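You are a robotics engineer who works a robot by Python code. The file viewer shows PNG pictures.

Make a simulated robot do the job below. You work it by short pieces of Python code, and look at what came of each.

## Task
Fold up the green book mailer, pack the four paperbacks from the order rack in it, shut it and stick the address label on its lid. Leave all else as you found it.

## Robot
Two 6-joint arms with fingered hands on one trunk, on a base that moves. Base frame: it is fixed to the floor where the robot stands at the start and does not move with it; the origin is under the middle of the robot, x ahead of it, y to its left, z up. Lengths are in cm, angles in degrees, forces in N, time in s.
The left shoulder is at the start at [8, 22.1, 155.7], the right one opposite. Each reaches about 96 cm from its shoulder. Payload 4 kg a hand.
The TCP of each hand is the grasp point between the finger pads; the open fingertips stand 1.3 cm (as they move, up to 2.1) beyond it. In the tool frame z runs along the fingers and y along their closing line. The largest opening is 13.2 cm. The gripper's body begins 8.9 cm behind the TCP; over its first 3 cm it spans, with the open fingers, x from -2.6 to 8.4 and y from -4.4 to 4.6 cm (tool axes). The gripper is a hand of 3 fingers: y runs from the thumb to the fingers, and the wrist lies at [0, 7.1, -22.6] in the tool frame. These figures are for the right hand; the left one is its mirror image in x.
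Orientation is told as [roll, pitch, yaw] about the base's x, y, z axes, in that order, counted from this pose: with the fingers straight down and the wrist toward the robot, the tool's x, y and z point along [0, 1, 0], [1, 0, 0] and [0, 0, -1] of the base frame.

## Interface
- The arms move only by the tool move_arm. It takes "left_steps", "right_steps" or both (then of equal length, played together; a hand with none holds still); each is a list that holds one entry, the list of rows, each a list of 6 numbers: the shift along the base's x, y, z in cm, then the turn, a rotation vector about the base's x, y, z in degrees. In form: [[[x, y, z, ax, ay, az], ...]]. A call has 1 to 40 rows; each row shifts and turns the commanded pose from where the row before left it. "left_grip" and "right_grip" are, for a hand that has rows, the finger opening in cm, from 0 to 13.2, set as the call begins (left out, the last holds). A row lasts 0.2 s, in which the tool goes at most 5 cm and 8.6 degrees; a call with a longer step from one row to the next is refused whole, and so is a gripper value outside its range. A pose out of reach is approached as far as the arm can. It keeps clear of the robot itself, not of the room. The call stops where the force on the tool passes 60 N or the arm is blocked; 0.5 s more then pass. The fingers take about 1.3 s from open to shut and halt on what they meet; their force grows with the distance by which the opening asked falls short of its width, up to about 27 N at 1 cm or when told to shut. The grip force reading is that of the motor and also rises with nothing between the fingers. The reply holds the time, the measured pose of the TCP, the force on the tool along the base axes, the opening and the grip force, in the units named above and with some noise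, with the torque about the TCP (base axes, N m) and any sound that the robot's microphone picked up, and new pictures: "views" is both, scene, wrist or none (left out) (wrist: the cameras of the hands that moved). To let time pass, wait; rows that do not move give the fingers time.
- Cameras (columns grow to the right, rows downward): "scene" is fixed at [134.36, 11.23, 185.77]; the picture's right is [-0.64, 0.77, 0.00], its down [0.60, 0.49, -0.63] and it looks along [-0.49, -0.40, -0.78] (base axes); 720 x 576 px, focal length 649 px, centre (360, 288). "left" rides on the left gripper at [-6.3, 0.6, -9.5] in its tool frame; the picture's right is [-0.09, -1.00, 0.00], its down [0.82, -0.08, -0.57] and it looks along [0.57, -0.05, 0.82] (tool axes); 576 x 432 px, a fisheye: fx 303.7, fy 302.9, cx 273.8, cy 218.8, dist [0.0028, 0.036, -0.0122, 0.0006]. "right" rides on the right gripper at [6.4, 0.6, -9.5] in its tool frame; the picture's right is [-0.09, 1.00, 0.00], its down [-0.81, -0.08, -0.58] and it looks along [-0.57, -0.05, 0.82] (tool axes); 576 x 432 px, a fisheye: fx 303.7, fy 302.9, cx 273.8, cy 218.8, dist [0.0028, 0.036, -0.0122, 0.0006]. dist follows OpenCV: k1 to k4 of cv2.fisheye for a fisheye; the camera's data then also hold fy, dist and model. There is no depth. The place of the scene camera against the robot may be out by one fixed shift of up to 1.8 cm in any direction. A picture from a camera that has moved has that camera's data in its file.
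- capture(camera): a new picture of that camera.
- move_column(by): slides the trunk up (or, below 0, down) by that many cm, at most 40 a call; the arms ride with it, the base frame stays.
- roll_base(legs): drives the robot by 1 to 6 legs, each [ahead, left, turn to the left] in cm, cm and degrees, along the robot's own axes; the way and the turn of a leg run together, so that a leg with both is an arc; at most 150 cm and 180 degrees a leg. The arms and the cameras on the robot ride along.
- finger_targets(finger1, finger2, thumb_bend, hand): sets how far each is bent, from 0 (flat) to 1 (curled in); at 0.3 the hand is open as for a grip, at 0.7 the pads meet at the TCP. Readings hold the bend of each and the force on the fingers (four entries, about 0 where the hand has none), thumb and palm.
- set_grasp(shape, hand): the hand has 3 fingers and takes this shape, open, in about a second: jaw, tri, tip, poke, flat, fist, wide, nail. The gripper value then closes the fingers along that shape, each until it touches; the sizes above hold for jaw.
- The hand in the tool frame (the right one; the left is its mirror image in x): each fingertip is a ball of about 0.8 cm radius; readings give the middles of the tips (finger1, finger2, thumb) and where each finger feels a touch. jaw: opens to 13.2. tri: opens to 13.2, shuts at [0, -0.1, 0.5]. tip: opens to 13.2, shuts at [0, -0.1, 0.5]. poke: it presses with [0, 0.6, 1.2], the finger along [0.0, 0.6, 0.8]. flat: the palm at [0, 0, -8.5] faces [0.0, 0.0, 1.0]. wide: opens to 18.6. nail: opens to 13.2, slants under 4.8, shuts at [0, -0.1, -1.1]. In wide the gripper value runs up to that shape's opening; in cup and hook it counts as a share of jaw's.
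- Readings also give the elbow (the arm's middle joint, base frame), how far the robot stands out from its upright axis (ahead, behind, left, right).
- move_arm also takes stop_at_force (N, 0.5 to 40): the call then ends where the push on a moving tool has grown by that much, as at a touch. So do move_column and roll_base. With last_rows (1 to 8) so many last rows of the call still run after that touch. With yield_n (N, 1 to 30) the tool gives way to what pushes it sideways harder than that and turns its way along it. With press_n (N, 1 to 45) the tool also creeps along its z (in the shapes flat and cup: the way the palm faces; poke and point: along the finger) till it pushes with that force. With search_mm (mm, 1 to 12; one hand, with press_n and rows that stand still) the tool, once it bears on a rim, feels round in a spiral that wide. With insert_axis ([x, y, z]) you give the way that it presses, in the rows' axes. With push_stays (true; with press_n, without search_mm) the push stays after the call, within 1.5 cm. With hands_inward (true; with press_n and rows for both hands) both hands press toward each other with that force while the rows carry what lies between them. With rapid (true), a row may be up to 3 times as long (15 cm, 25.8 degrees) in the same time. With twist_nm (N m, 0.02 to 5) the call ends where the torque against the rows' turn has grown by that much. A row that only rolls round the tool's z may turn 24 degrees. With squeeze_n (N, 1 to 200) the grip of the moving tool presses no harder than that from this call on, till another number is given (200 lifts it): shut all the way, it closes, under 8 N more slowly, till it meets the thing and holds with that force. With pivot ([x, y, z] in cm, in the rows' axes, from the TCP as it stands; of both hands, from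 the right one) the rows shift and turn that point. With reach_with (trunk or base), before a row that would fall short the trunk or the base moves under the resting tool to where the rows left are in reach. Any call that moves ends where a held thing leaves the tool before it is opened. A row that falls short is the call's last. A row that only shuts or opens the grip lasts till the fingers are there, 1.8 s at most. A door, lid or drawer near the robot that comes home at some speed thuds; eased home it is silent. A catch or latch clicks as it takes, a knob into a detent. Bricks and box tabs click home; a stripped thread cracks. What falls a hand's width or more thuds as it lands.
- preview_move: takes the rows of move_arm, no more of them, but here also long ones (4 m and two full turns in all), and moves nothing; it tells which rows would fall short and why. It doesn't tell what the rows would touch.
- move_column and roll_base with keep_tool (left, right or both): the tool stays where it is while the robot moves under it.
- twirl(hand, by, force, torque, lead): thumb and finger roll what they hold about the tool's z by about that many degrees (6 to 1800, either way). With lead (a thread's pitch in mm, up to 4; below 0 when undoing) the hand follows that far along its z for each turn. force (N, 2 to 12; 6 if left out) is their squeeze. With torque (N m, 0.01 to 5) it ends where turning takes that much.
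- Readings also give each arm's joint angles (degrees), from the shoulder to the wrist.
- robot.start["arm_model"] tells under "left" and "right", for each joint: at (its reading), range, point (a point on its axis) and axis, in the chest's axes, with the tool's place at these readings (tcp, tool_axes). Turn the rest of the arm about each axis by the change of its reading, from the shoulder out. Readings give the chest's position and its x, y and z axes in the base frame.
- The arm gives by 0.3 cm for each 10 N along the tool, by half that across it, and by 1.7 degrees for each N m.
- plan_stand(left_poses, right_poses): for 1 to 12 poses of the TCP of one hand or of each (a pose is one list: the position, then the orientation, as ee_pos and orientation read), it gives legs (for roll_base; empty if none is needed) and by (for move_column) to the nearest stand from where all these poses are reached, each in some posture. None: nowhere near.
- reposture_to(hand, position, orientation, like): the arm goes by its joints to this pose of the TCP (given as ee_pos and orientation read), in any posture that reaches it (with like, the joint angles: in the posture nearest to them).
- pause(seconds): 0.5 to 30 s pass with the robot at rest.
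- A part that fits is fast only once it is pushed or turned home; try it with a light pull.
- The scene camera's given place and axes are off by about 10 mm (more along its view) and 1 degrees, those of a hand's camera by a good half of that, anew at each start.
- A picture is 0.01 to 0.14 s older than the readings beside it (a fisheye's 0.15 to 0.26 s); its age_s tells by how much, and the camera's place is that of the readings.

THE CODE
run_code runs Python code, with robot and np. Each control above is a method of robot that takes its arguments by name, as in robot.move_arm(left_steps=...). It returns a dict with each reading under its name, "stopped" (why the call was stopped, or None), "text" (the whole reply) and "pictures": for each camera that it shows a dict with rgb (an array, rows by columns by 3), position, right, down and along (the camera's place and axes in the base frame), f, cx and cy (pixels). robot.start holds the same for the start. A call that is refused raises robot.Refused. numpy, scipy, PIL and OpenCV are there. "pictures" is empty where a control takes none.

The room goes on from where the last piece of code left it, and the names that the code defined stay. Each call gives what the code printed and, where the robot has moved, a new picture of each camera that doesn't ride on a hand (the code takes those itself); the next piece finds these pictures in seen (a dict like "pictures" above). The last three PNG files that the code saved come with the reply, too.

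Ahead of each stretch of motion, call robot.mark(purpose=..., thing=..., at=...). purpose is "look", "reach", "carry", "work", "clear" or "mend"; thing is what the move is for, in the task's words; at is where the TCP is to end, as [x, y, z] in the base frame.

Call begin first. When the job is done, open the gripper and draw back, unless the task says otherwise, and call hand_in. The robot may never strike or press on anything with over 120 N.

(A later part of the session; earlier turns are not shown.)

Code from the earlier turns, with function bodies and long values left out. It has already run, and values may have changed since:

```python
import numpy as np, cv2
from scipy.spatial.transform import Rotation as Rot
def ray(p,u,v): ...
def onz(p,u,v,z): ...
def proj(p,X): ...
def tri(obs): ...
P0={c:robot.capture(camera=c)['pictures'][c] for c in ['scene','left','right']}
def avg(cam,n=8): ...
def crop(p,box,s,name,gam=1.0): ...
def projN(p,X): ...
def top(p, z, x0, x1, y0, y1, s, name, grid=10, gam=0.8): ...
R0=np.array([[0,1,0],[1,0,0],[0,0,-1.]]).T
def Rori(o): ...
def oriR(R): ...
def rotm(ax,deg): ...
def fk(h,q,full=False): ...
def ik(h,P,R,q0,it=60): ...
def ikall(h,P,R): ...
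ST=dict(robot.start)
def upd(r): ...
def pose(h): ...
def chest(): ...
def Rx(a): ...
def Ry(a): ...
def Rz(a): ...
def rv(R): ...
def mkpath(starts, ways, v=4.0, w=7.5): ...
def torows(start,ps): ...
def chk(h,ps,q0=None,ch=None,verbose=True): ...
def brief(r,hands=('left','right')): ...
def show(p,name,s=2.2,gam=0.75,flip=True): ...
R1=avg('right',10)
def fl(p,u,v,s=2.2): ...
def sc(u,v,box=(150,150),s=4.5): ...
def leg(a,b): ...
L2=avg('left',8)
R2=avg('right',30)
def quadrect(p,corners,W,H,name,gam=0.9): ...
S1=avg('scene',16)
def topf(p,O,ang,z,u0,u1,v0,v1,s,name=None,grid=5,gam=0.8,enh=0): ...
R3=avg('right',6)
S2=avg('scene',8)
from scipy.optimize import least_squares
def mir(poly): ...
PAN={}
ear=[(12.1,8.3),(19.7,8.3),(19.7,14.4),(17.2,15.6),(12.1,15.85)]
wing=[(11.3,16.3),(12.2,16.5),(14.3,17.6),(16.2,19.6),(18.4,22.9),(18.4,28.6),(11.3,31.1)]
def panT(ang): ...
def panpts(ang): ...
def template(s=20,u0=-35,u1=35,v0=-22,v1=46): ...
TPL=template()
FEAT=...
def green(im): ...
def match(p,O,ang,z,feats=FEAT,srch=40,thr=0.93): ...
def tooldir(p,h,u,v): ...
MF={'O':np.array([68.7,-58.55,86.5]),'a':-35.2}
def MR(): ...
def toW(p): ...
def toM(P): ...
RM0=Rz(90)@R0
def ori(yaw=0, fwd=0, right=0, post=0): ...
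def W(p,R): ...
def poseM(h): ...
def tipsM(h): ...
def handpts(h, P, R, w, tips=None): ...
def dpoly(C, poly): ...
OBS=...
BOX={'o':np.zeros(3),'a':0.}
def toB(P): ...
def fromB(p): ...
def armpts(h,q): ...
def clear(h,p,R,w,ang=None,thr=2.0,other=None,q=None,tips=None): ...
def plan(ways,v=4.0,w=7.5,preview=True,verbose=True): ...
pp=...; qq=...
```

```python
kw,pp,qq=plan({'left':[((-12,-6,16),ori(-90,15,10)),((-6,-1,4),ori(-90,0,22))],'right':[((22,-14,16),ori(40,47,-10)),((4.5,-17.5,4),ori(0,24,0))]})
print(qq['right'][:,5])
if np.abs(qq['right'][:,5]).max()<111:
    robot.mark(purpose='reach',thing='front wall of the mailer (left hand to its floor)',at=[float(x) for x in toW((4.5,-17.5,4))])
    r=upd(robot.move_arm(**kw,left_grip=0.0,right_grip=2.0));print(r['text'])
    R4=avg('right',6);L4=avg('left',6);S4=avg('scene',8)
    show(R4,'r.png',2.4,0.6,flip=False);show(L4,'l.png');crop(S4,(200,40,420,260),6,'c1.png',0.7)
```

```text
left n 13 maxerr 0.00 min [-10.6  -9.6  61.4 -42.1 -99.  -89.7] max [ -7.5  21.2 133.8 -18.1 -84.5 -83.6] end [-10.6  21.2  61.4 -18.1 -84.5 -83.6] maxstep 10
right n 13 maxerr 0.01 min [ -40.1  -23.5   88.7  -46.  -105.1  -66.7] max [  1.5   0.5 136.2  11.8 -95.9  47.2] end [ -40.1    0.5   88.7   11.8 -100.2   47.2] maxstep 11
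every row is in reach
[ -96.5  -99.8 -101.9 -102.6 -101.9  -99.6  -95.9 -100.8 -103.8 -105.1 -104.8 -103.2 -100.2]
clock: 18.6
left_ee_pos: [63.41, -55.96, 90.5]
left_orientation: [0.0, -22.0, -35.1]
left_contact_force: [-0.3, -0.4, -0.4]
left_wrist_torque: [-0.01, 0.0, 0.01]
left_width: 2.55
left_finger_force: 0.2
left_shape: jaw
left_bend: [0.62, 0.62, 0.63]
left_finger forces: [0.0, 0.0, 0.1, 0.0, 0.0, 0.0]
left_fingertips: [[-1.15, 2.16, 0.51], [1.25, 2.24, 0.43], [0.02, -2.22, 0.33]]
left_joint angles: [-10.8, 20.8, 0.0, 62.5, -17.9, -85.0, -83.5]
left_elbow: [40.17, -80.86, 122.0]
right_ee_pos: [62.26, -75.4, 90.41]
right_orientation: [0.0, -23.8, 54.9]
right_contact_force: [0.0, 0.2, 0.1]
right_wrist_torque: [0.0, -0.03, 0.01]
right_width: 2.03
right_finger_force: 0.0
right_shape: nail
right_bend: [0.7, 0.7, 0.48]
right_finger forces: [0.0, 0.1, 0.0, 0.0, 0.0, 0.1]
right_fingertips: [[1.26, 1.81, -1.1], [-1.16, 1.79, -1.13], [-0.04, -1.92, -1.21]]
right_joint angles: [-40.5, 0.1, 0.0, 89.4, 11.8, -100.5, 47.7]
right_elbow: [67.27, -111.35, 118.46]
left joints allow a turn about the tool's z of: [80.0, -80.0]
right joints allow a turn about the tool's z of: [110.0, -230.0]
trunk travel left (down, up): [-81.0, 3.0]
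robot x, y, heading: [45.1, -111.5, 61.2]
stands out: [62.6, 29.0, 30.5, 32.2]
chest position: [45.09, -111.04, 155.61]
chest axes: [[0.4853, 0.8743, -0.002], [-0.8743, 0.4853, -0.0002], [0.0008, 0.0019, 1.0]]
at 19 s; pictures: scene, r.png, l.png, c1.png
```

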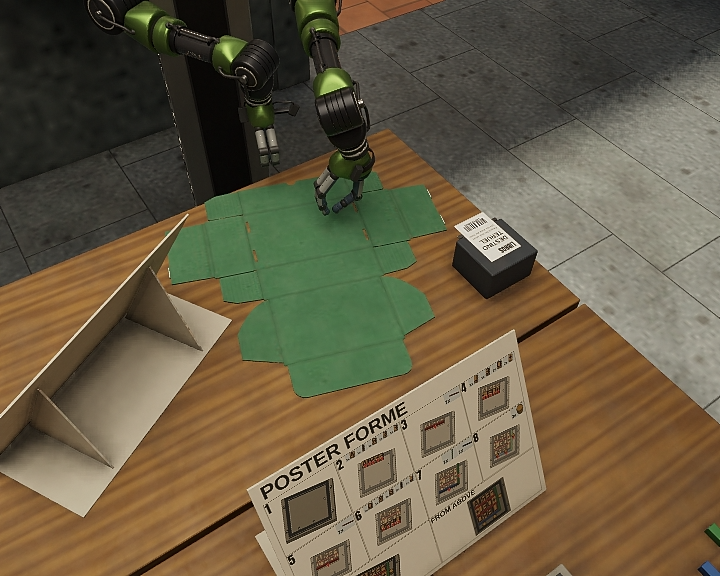

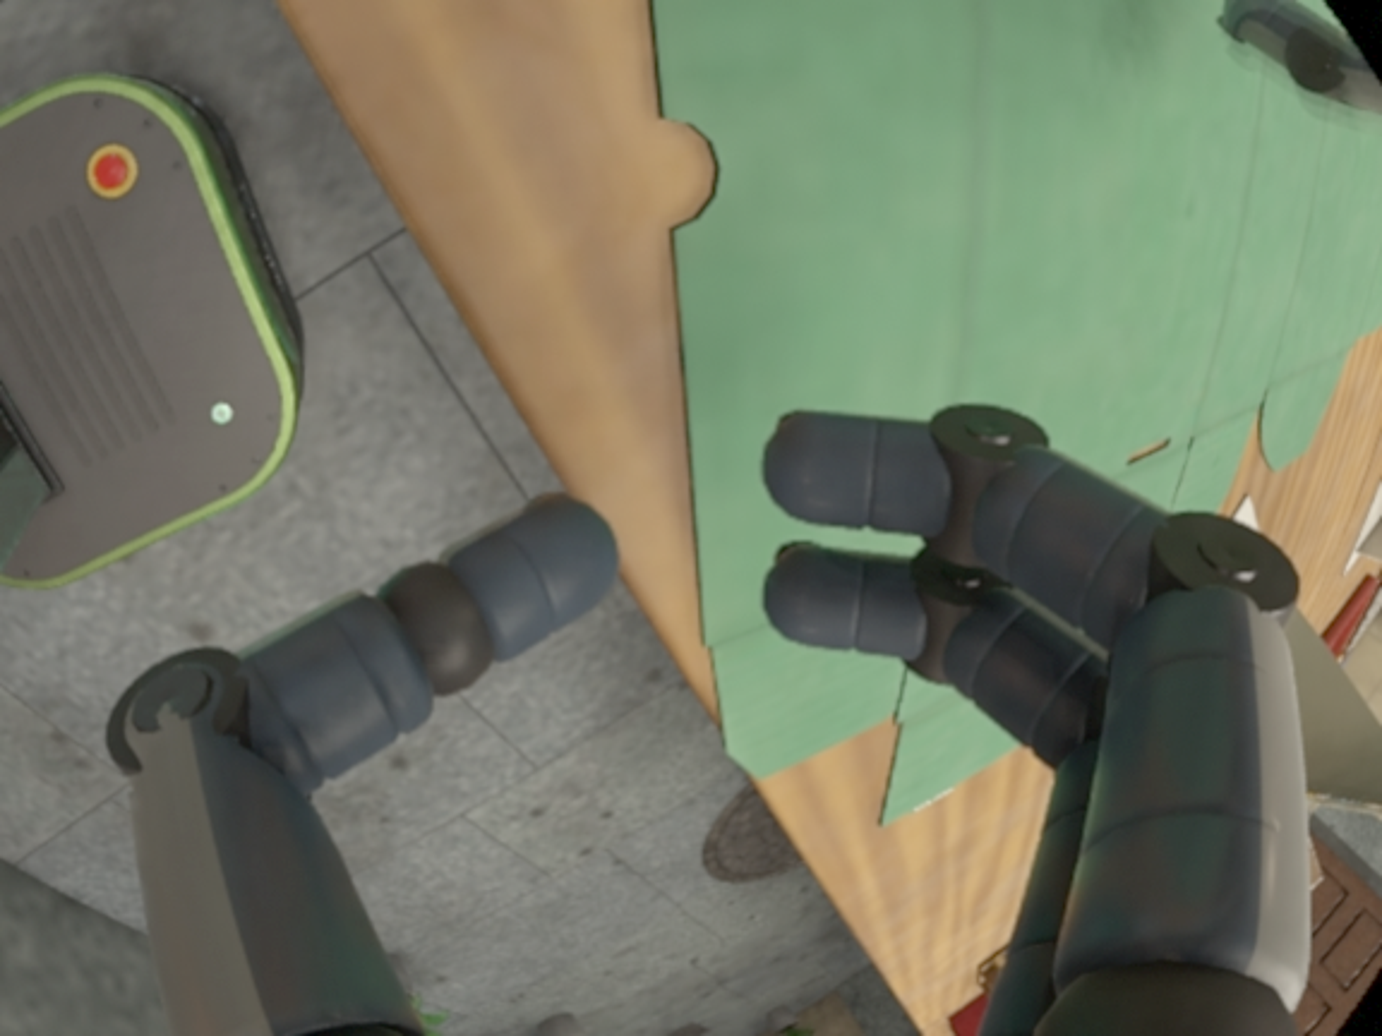

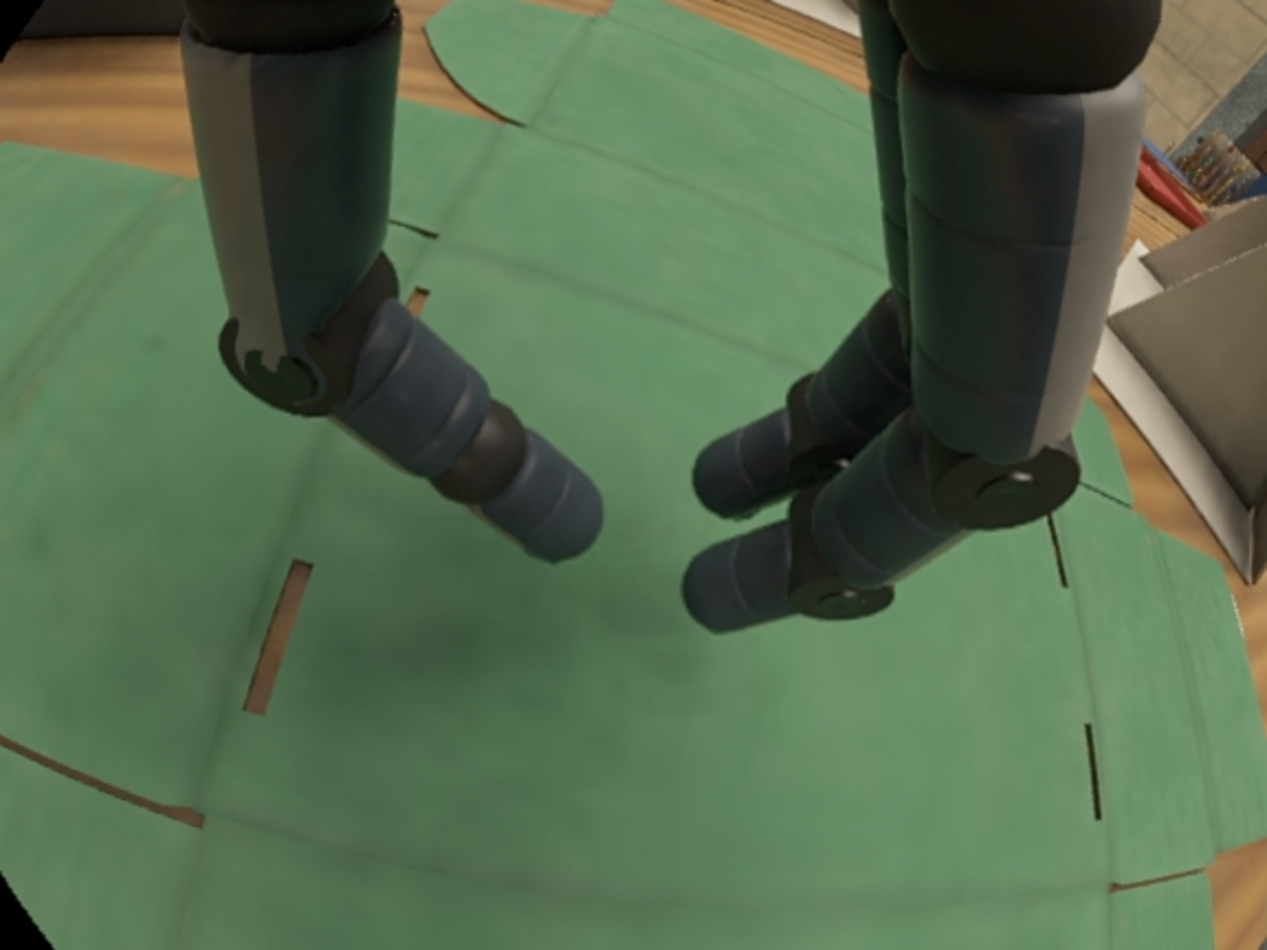

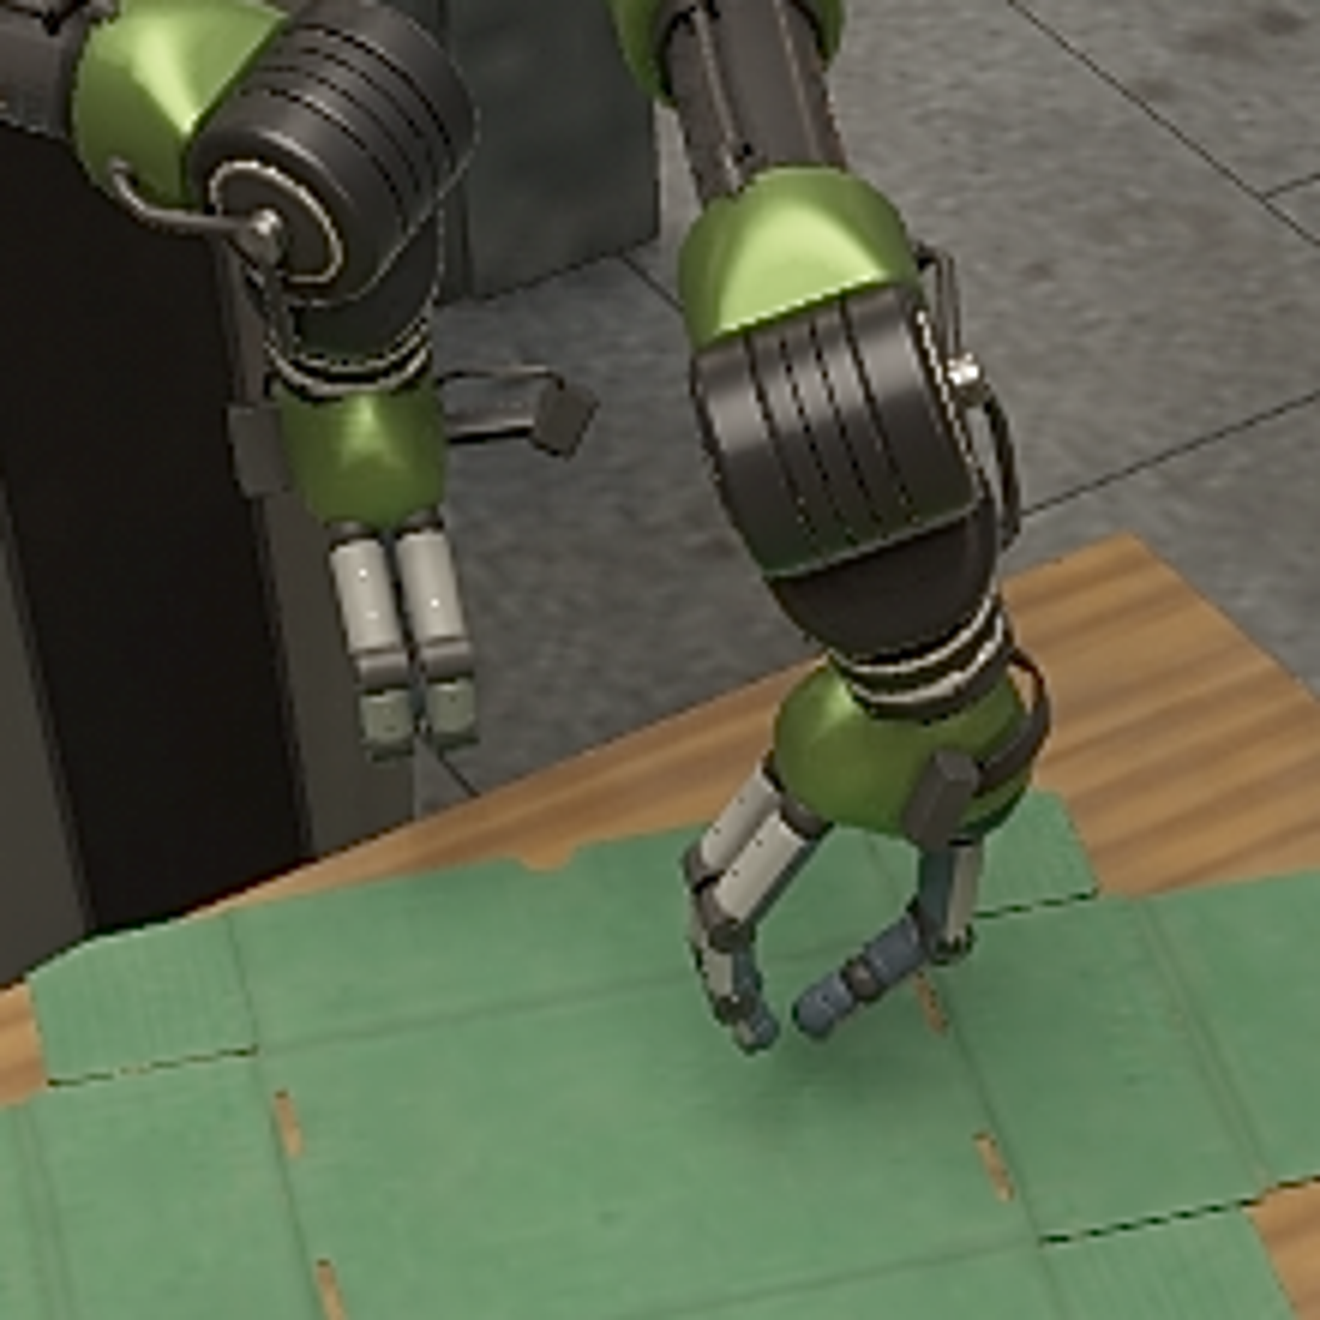

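```python
r=upd(robot.capture(camera='left'));print([k for k in r]);print(r.get('left_width'),r.get('left_fingertips'))
L4=avg('left',6);R4=avg('right',6)
for nm,(u,v),x in [('k1',(1228,560),2.3),('k2',(990,436),2.1),('tk1',(170,700),1.15),('tk2',(438,628),0.0),('tip',(820,468),1.23),('tip2',(815,596),-1.19),('ttip',(565,555),0.03),('nail1',(785,420),1.6),('nailt',(550,494),0.4)]:
    o,d=tooldir(R4,'right',u/2.4-.5,v/2.4-.5);print(nm,o+d*(x-o[0])/d[0])
crop(R4,(190,150,410,300),6,'c1.png',0.5)
show(L4,'l.png')
topf(R4,MF['O'],MF['a'],86.6,-10,35,-25,20,30,'t1.png',grid=2)
```

```text
['stopped', 'text', 'taken', 'pictures']
None None
k1 [ 2.3  5.8 -5.2]
k2 [ 2.1  4.4 -2.3]
tk1 [ 1.1 -5.4 -5. ]
tk2 [ 0.  -2.9 -2.7]
tip [ 1.2  2.4 -1.3]
tip2 [-1.2  2.4 -1.2]
ttip [ 0.  -1.3 -1.2]
nail1 [ 1.6  2.  -0.6]
nailt [ 0.4 -1.6 -0.1]
at 19 s; pictures: c1.png, l.png, t1.png
```

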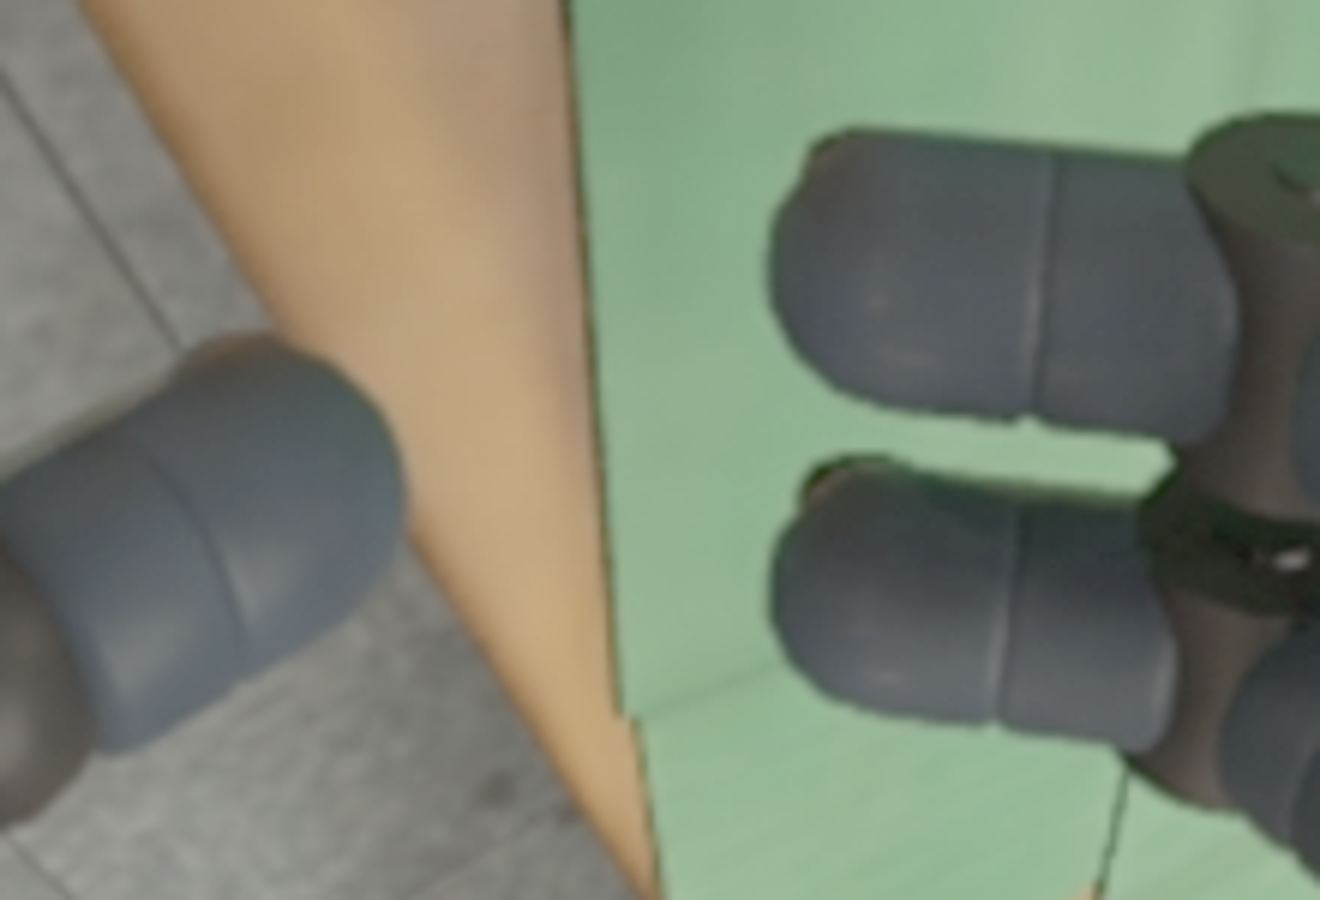

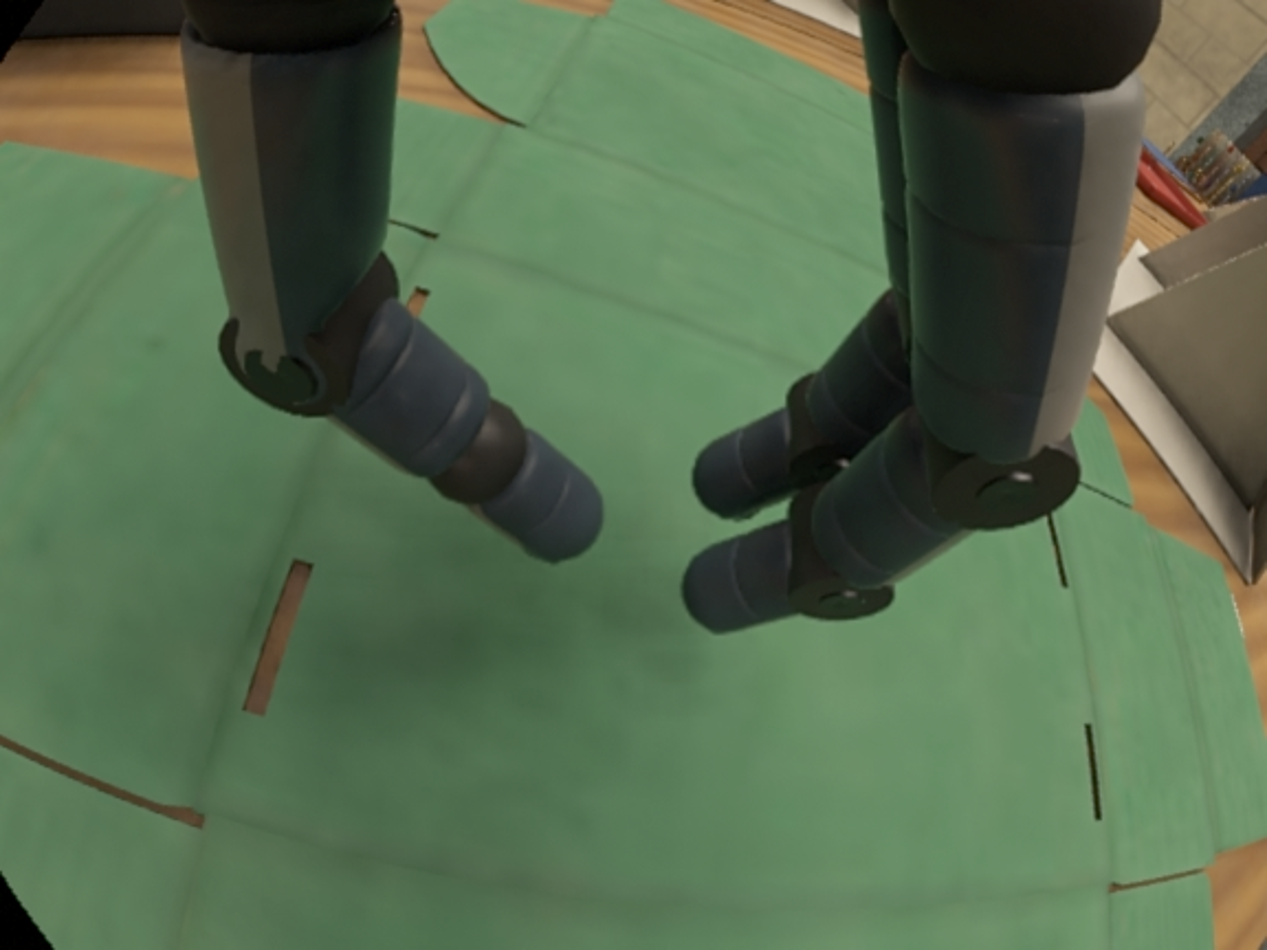

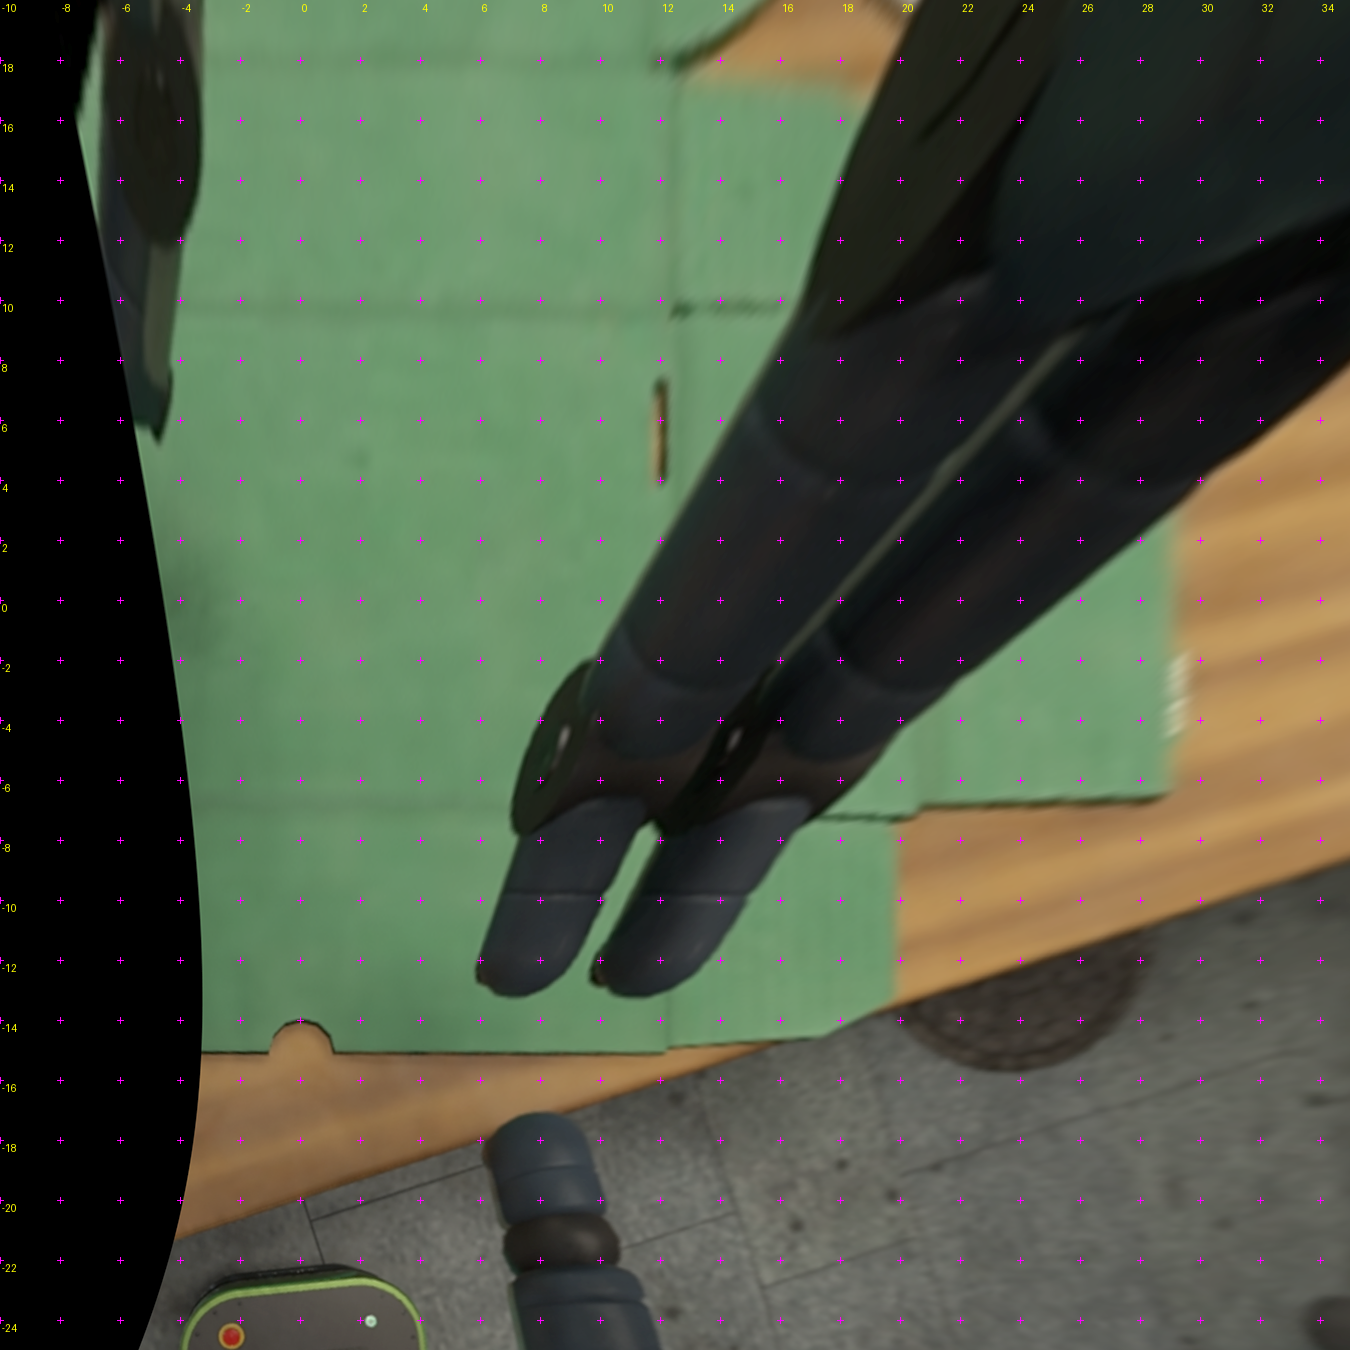

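```python
CAL={'left':np.zeros(6),'right':np.zeros(6),'scene':np.zeros(6)}
def cor(p,cam,x=None):
    x=CAL[cam] if x is None else x
    A=np.c_[p['right'],p['down'],p['along']];U,_,Vt=np.linalg.svd(A);A=U@Vt
    A2=A@Rot.from_rotvec(np.radians(x[3:6])).as_matrix()
    q=dict(p);q['position']=np.array(p['position'])+A@x[:3];q['right'],q['down'],q['along']=A2.T
    return q
def camtool(h):
    s=1 if h=='right' else -1
    return dict(P0[h],position=np.array([6.4 if s==1 else -6.3,0.6,-9.5]),right=None)
# nominal camera in the tool frame from the start readings
NOM={}
for h,p in (('left',L4),('right',R4)):
    P,R=pose(h);NOM[h]=dict(p,position=R.T@(p['position']-P),right=R.T@p['right'],down=R.T@p['down'],along=R.T@p['along']);print(h,NOM[h]['position'].round(2).tolist())
tipobs={'right':[([1.23,7.36,0.5],(1116/2.4-.5,402/2.4-.5)),([-1.19,7.42,0.54],(1082/2.4-.5,508/2.4-.5)),([0.03,-7.49,0.37],(272/2.4-.5,518/2.4-.5)),
  ([1.26,1.81,-1.1],sc(911,270,(190,150),6)),([-1.16,1.79,-1.13],sc(894,594,(190,150),6)),([-0.04,-1.92,-1.21],sc(283,478,(190,150),6))],
 'left':[([-1.13,7.41,0.49],fl(L2,1043,600)),([1.2,7.39,0.58],fl(L2,1015,502)),([-0.04,-7.48,0.29],fl(L2,280,485))]}
obs=[]
for cam,p,fr in (('scene',S1,1),('left',L2,1),('right',R2,1),('right',R1,0)):
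    for a in match(p,(67.4,-59),-35,86.6,thr=0.93,srch=45):
        if cam=='scene' and a[0]==(19.3,-14.6): continue
        obs.append((cam,p,fr,a[0],a[1]))
for a in match(R4,MF['O'],MF['a'],86.6,thr=0.9): obs.append(('right',R4,1,a[0],a[1]));print('R4',a[0],a[3])
for a in match(L4,MF['O'],MF['a'],86.6,thr=0.9): obs.append(('left',L4,1,a[0],a[1]));print('L4',a[0],a[3])
for uv,px in [((-11.8,-5.93),(255,713)),((-11.8,-2.62),(303,562)),((-11.8,5.93),(423,290)),((-12.1,8.15),(438,235)),((-12.1,-8.15),(204,821)),((11.8,-5.93),(1098,820)),((11.8,-2.62),(1088,724)),((12.1,-8.15),(1112,888)),((-11.3,16.2),(526,125))]:
    obs.append(('left',L4,1,uv,np.array(fl(L4,*px))))
for uv,px in [((-1.05,-16.05),(661,118)),((1.05,-16.05),(672,230)),((12.1,-16.05),(706,645)),((28.8,-7.55),(882,825)),((11.8,2.62),(1129,461)),((11.8,5.93),(1169,441))]:
    obs.append(('right',R4,1,uv,np.array(px)/2.4-.5))
# fingertips in the scene picture (present frame)
def tipsW(h): 
    P,R=pose(h);return [P+R@np.array(t) for t in ST[h+'_fingertips']]
scobs=[(tipsW('right')[0],sc(452,728,(200,40),6)),(tipsW('right')[1],sc(388,737,(200,40),6))]
PR,RR_=np.array([97.72,-90.47,116.21]),Rori([-40.2,0,131.3])
scobs+=[(PR+RR_@np.array([0.03,-7.49,0.37]),sc(82,940,(0,0),8)),(PR+RR_@np.array([-1.19,7.42,0.54]),sc(745,942,(0,0),8))]
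PL,RL_=np.array([43.96,-59.42,115.97]),Rori([29.8,-0.1,-29.2])
crop(S2,(325,0,435,80),10,'c1.png',0.6)
def res(x,verbose=False):
    c={'left':x[0:6],'right':x[6:12],'scene':x[12:18]};z=x[18];fr=[x[19:22],x[22:25]];o=[]
    for cam,p,f,uv,px in obs:
        X=np.array([fr[f][0],fr[f][1],z])+Rz(fr[f][2])@np.array([uv[0],uv[1],0])
        e=proj(cor(p,cam,c[cam]),X)-px;d=np.linalg.norm(X-p['position'])
        o+=list(e/(0.6+0.08*p['f']/d))
    for h in tipobs:
        for X,px in tipobs[h]: o+=list((proj(cor(NOM[h],h,c[h]),X)-px)/2.0)
    for X,px in scobs: o+=list((proj(cor(S1,'scene',c['scene']),X)-px)/1.2)
    o+=list(x[0:3]/0.4)+list(x[3:6]/0.6)+list(x[6:9]/0.4)+list(x[9:12]/0.6)+list(x[12:15]/2)+list(x[15:18]/1.5)
    return np.array(o)
x0=np.r_[np.zeros(18),86.6,67.4,-58,-35,68.7,-58.5,-35.2]
sol=least_squares(res,x0,loss='soft_l1');x=sol.x
np.set_printoptions(precision=2)
print(x[:6],x[6:12],x[12:18],x[18:],np.sqrt(np.mean(res(x)**2)),np.abs(res(x)).max())
print(np.sqrt(np.diag(np.linalg.inv(sol.jac.T@sol.jac)))[18:])
```

```text
left [-6.25, 0.61, -9.68]
right [6.3, 0.68, -9.61]
R4 (28.8, -7.55) (0.10000000000000142, 1.0)
R4 (19.3, -14.6) (-0.05000000000000071, 1.0500000000000007)
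R4 (0, -15.5) (0.05, 1.0999999999999996)
L4 (28.8, 7.55) (-0.8999999999999986, -0.20000000000000018)
L4 (19.8, 8.2) (-0.9499999999999993, -0.20000000000000018)
L4 (19.8, -8.2) (-0.8999999999999986, 0.2999999999999998)
L4 (-11.8, -4.28) (-0.09999999999999964, 0.15000000000000036)
L4 (-11.2, 31.3) (0.0, -1.0500000000000007)
L4 (-12.3, 16.2) (-0.1999999999999993, -0.5999999999999996)
[-0.52  0.28  0.12 -0.04  0.69 -0.07] [-0.71  0.04  0.15  0.01  0.65 -0.31] [-2.65  1.83 -1.62  0.07  0.97 -0.27] [ 86.33  67.87 -57.94 -33.52  69.11 -58.06 -34.91] 0.6862675132533393 2.7515209348037892
[0.07 0.19 0.13 0.25 0.07 0.05 0.16]
at 19 s; pictures: c1.png
```

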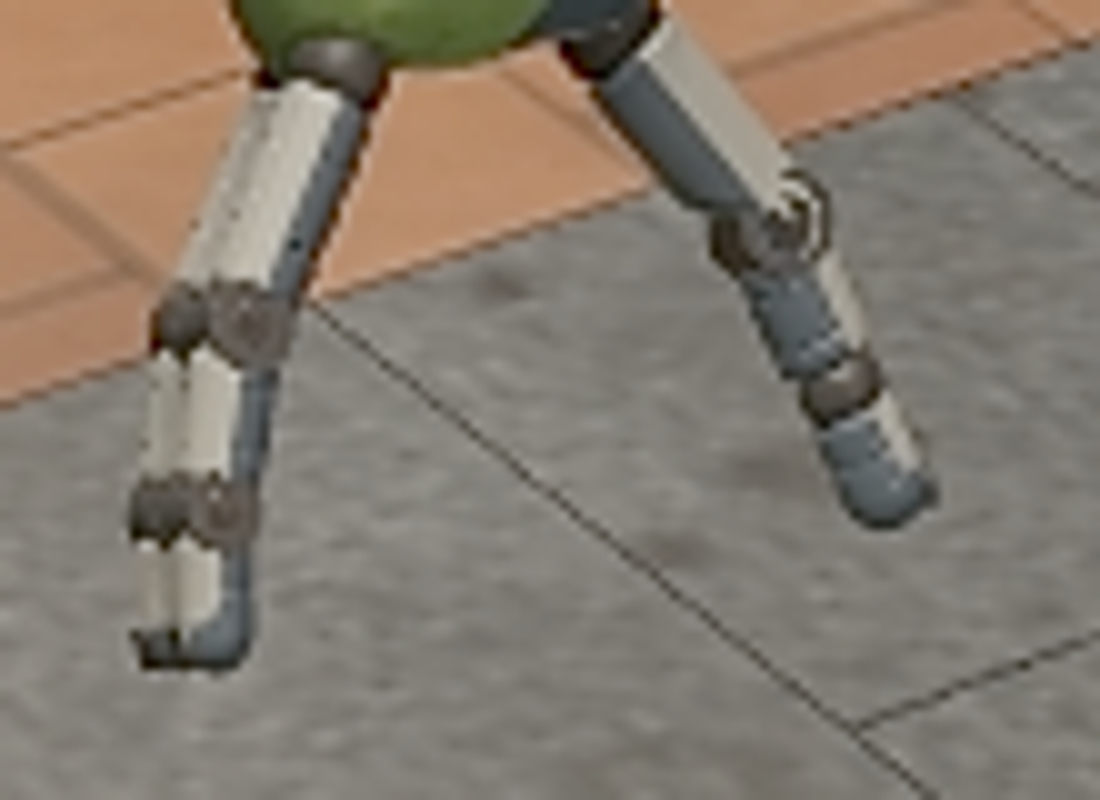

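```python
scobs+=[(PL+RL_@np.array([-1.13,7.41,0.49]),sc(213,632,(325,0),10)),(PL+RL_@np.array([-0.04,-7.48,0.29]),sc(883,485,(325,0),10))]
sol=least_squares(res,x0,loss='soft_l1');x=sol.x;print(x[:6],x[6:12],x[12:18],x[18:])
CAL['left'],CAL['right'],CAL['scene']=x[:6].copy(),x[6:12].copy(),x[12:18].copy()
MF['O']=np.array([x[22],x[23],x[18]-0.2]);MF['a']=float(x[24])
def cap(cam,n=4): return cor(avg(cam,n),cam)
def rep(r,hands=('left','right')):
    print('t',r.get('clock'),'stopped:',r.get('stopped'))
    for h in hands:
        P,R=poseM(h)
        print(' ',h,'M',P,'F',MR().T@np.array(ST[h+'_contact_force']),'w',ST[h+'_width'],'gf',ST[h+'_finger_force'],'ff',ST[h+'_finger forces'],'tips',tipsM(h).round(2).tolist())
    for l in r['text'].split('\n'):
        k=l.split(':')[0]
        if not(k.startswith('left_') or k.startswith('right_') or k in('clock','trunk travel left (down, up)','robot x, y, heading','stands out','chest position','chest axes') or 'joints allow' in k) or 'touch' in k: print('  >',l)
def shift(d,n=1): return [[float(x) for x in MR()@np.array(d,float)/n]+[0.,0.,0.] for i in range(n)]
def mark(purpose,thing,p): robot.mark(purpose=purpose,thing=thing,at=[float(x) for x in toW(p)])
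mark('reach','floor of the mailer (hold it down)',(-6,-1,1.2))
r=upd(robot.move_arm(left_steps=[shift((0,0,-2.0),2)+shift((0,0,-2.0),8)],stop_at_force=3));rep(r)
```

```text
[-0.52  0.28  0.1  -0.05  0.71 -0.08] [-0.72  0.04  0.14 -0.    0.68 -0.31] [-2.77  1.76 -1.74  0.05  1.03 -0.33] [ 86.36  67.88 -57.93 -33.5   69.09 -58.07 -34.89]
t 21.7 stopped: stopped in row 8 (left hand): the force on the tool changed by as much as was asked; the commanded pose now lies on the row's line, as far along as the tool got
  left M [-5.87 -1.45  1.26] F [-0.13 -0.34 -0.3 ] w 0.03 gf 27.1 ff [0.0, 0.0, 0.0, 0.0, 0.0, 0.0] tips [[-5.61, -2.59, 1.05], [-5.5, -0.24, 1.1], [-5.73, -1.47, 1.36]]
  right M [  4.3  -18.12   4.34] F [-0.57  0.82 -0.9 ] w 2.03 gf 0.0 ff [0.1, 0.0, 0.0, 0.0, 0.0, 0.1] tips [[3.04, -16.9, 6.08], [5.46, -16.94, 6.1], [4.33, -20.36, 4.68]]
  > stopped in row 8 (left hand): the force on the tool changed by as much as was asked; the commanded pose now lies on the row's line, as far along as the tool got
at 22 s; pictures: scene
```

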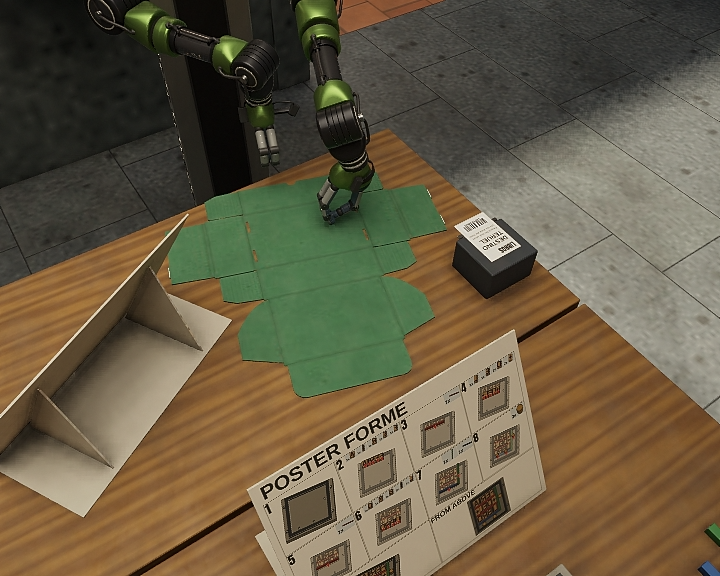

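```python
Z6=[0.]*6
mark('work','floor of the mailer (hold it down)',(-6,-1.4,1.1))
r=upd(robot.move_arm(left_steps=[[Z6]*4],press_n=10,insert_axis=[0,0,-1],push_stays=True));rep(r)
mark('reach','front wall of the mailer',(3,-15.4,0.6))
r=upd(robot.move_arm(right_steps=[shift((-1.3,2.7,-2.8),2)+shift((0,0,-1.6),8)],stop_at_force=2.5));rep(r)
R5=cap('right');crop(R5,(150,100,450,330),4.5,'c1.png',0.6)
```

```text
t 22.7 stopped: None
  left M [-5.86 -1.42  1.24] F [ 2.16 -3.62 11.  ] w 0.03 gf 26.6 ff [0.0, 0.0, 0.1, 0.1, 0.0, 0.0] tips [[-5.61, -2.56, 1.03], [-5.49, -0.21, 1.08], [-5.73, -1.44, 1.34]]
  right M [  4.49 -18.3    4.43] F [-0.21 -0.39  0.8 ] w 2.03 gf 0.0 ff [0.0, 0.0, 0.0, 0.0, 0.1, 0.1] tips [[3.24, -17.08, 6.17], [5.66, -17.12, 6.19], [4.53, -20.54, 4.77]]
t 26.6 stopped: stopped in row 10 (right hand): the force on the tool changed by as much as was asked; the commanded pose now lies on the row's line, as far along as the tool got
  left M [-5.87 -1.41  1.24] F [ 1.04 -3.42  9.7 ] w 0.03 gf 27.2 ff [0.0, 0.1, 0.1, 0.0, 0.0, 0.0] tips [[-5.61, -2.55, 1.03], [-5.5, -0.2, 1.08], [-5.73, -1.43, 1.34]]
  right M [  3.13 -15.58   0.38] F [0.17 0.97 1.2 ] w 2.04 gf 0.0 ff [0.1, 0.0, 0.1, 0.1, 2.4, 0.0] tips [[1.87, -14.37, 2.12], [4.29, -14.41, 2.14], [3.16, -17.83, 0.72]]
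  > right_touch: [-, -, [0.0, -1.76, -0.22]]
  > stopped in row 10 (right hand): the force on the tool changed by as much as was asked; the commanded pose now lies on the row's line, as far along as the tool got
at 27 s; pictures: scene, c1.png
```

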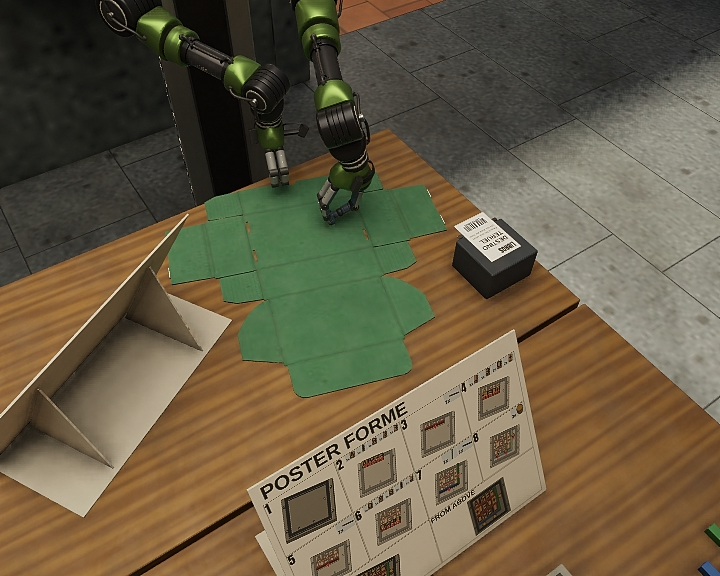

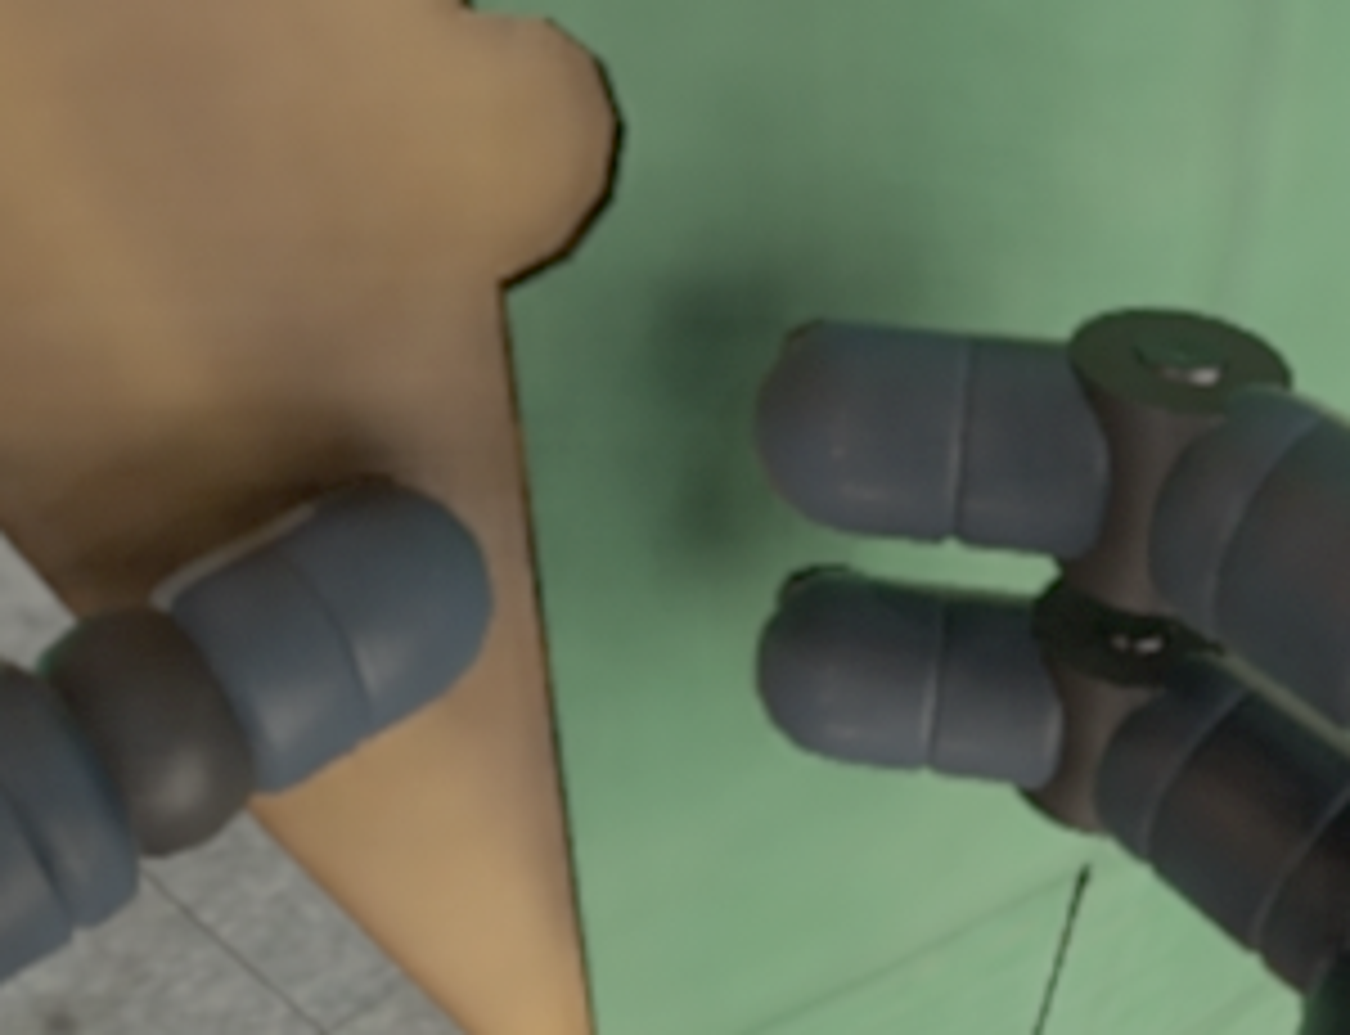

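```python
mark('work','front wall of the mailer (nail under its edge)',(3.1,-13.8,0.4))
r=upd(robot.move_arm(right_steps=[shift((0,1.0,0),4)+shift((0,0.9,0),8)],press_n=2.5,insert_axis=[0,0,-1],stop_at_force=5));rep(r)
R5=cap('right');crop(R5,(150,100,450,330),4.5,'c1.png',0.6)
```

```text
t 28.7 stopped: stopped in row 8 (right hand): the force on the tool changed by as much as was asked; the commanded pose now lies on the row's line, as far along as the tool got
  left M [-5.92 -1.56  1.24] F [ 0.41 -2.16  9.7 ] w 0.03 gf 27.1 ff [0.0, 0.0, 0.1, 0.0, 0.2, 0.0] tips [[-5.67, -2.7, 1.03], [-5.55, -0.35, 1.08], [-5.79, -1.58, 1.34]]
  right M [  3.19 -14.35   0.54] F [-0.52 -2.92  2.5 ] w 2.0 gf 0.0 ff [0.0, 0.0, 0.0, 0.0, 4.0, 0.0] tips [[1.94, -13.12, 2.27], [4.36, -13.17, 2.3], [3.22, -16.61, 0.79]]
  > right_touch: [-, -, [0.01, -1.73, -0.26]]
  > stopped in row 8 (right hand): the force on the tool changed by as much as was asked; the commanded pose now lies on the row's line, as far along as the tool got
at 29 s; pictures: scene, c1.png
```

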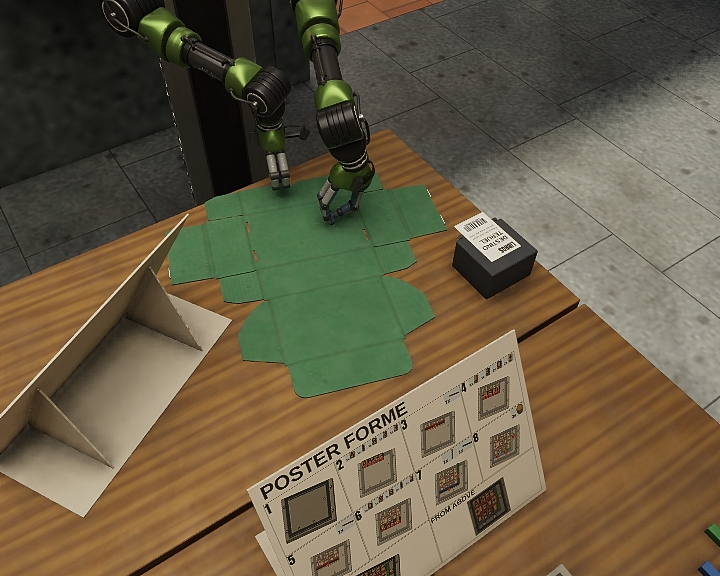

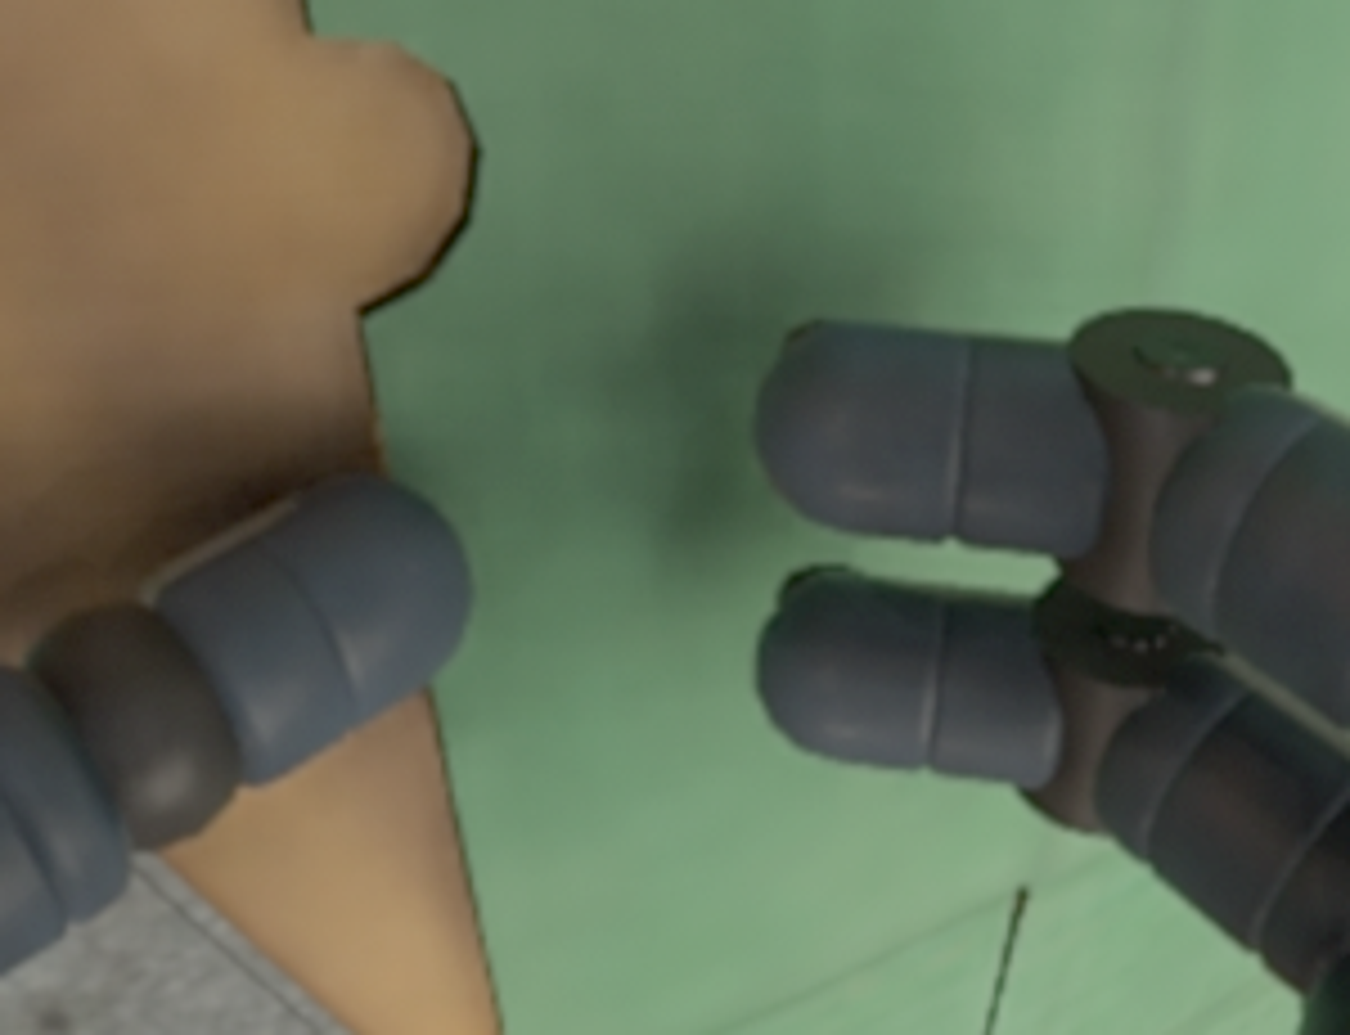

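```python
mark('work','front wall of the mailer (fold up)',(3.2,-13.8,2.8))
rows=shift((0,0.12,0.05))+shift((0,0.05,0.3))+shift((0,0.06,0.5))+shift((0,0.1,0.6))+shift((0,0.15,0.6))
r=upd(robot.move_arm(right_steps=[rows]));rep(r)
R5=cap('right');show(R5,'r.png',2.4,0.6,flip=False)
```

```text
t 31.1 stopped: None
  left M [-5.91 -1.49  1.24] F [ 0.28 -0.05  8.9 ] w 0.03 gf 27.3 ff [0.1, 0.0, 0.0, 0.1, 0.0, 0.0] tips [[-5.66, -2.63, 1.02], [-5.54, -0.28, 1.08], [-5.78, -1.51, 1.34]]
  right M [  3.03 -13.87   2.5 ] F [ 0.19  0.25 -0.5 ] w 2.05 gf 0.1 ff [0.1, 0.1, 0.0, 0.0, 0.0, 0.1] tips [[1.77, -12.65, 4.23], [4.19, -12.69, 4.26], [2.98, -16.12, 2.8]]
at 31 s; pictures: scene, r.png
```

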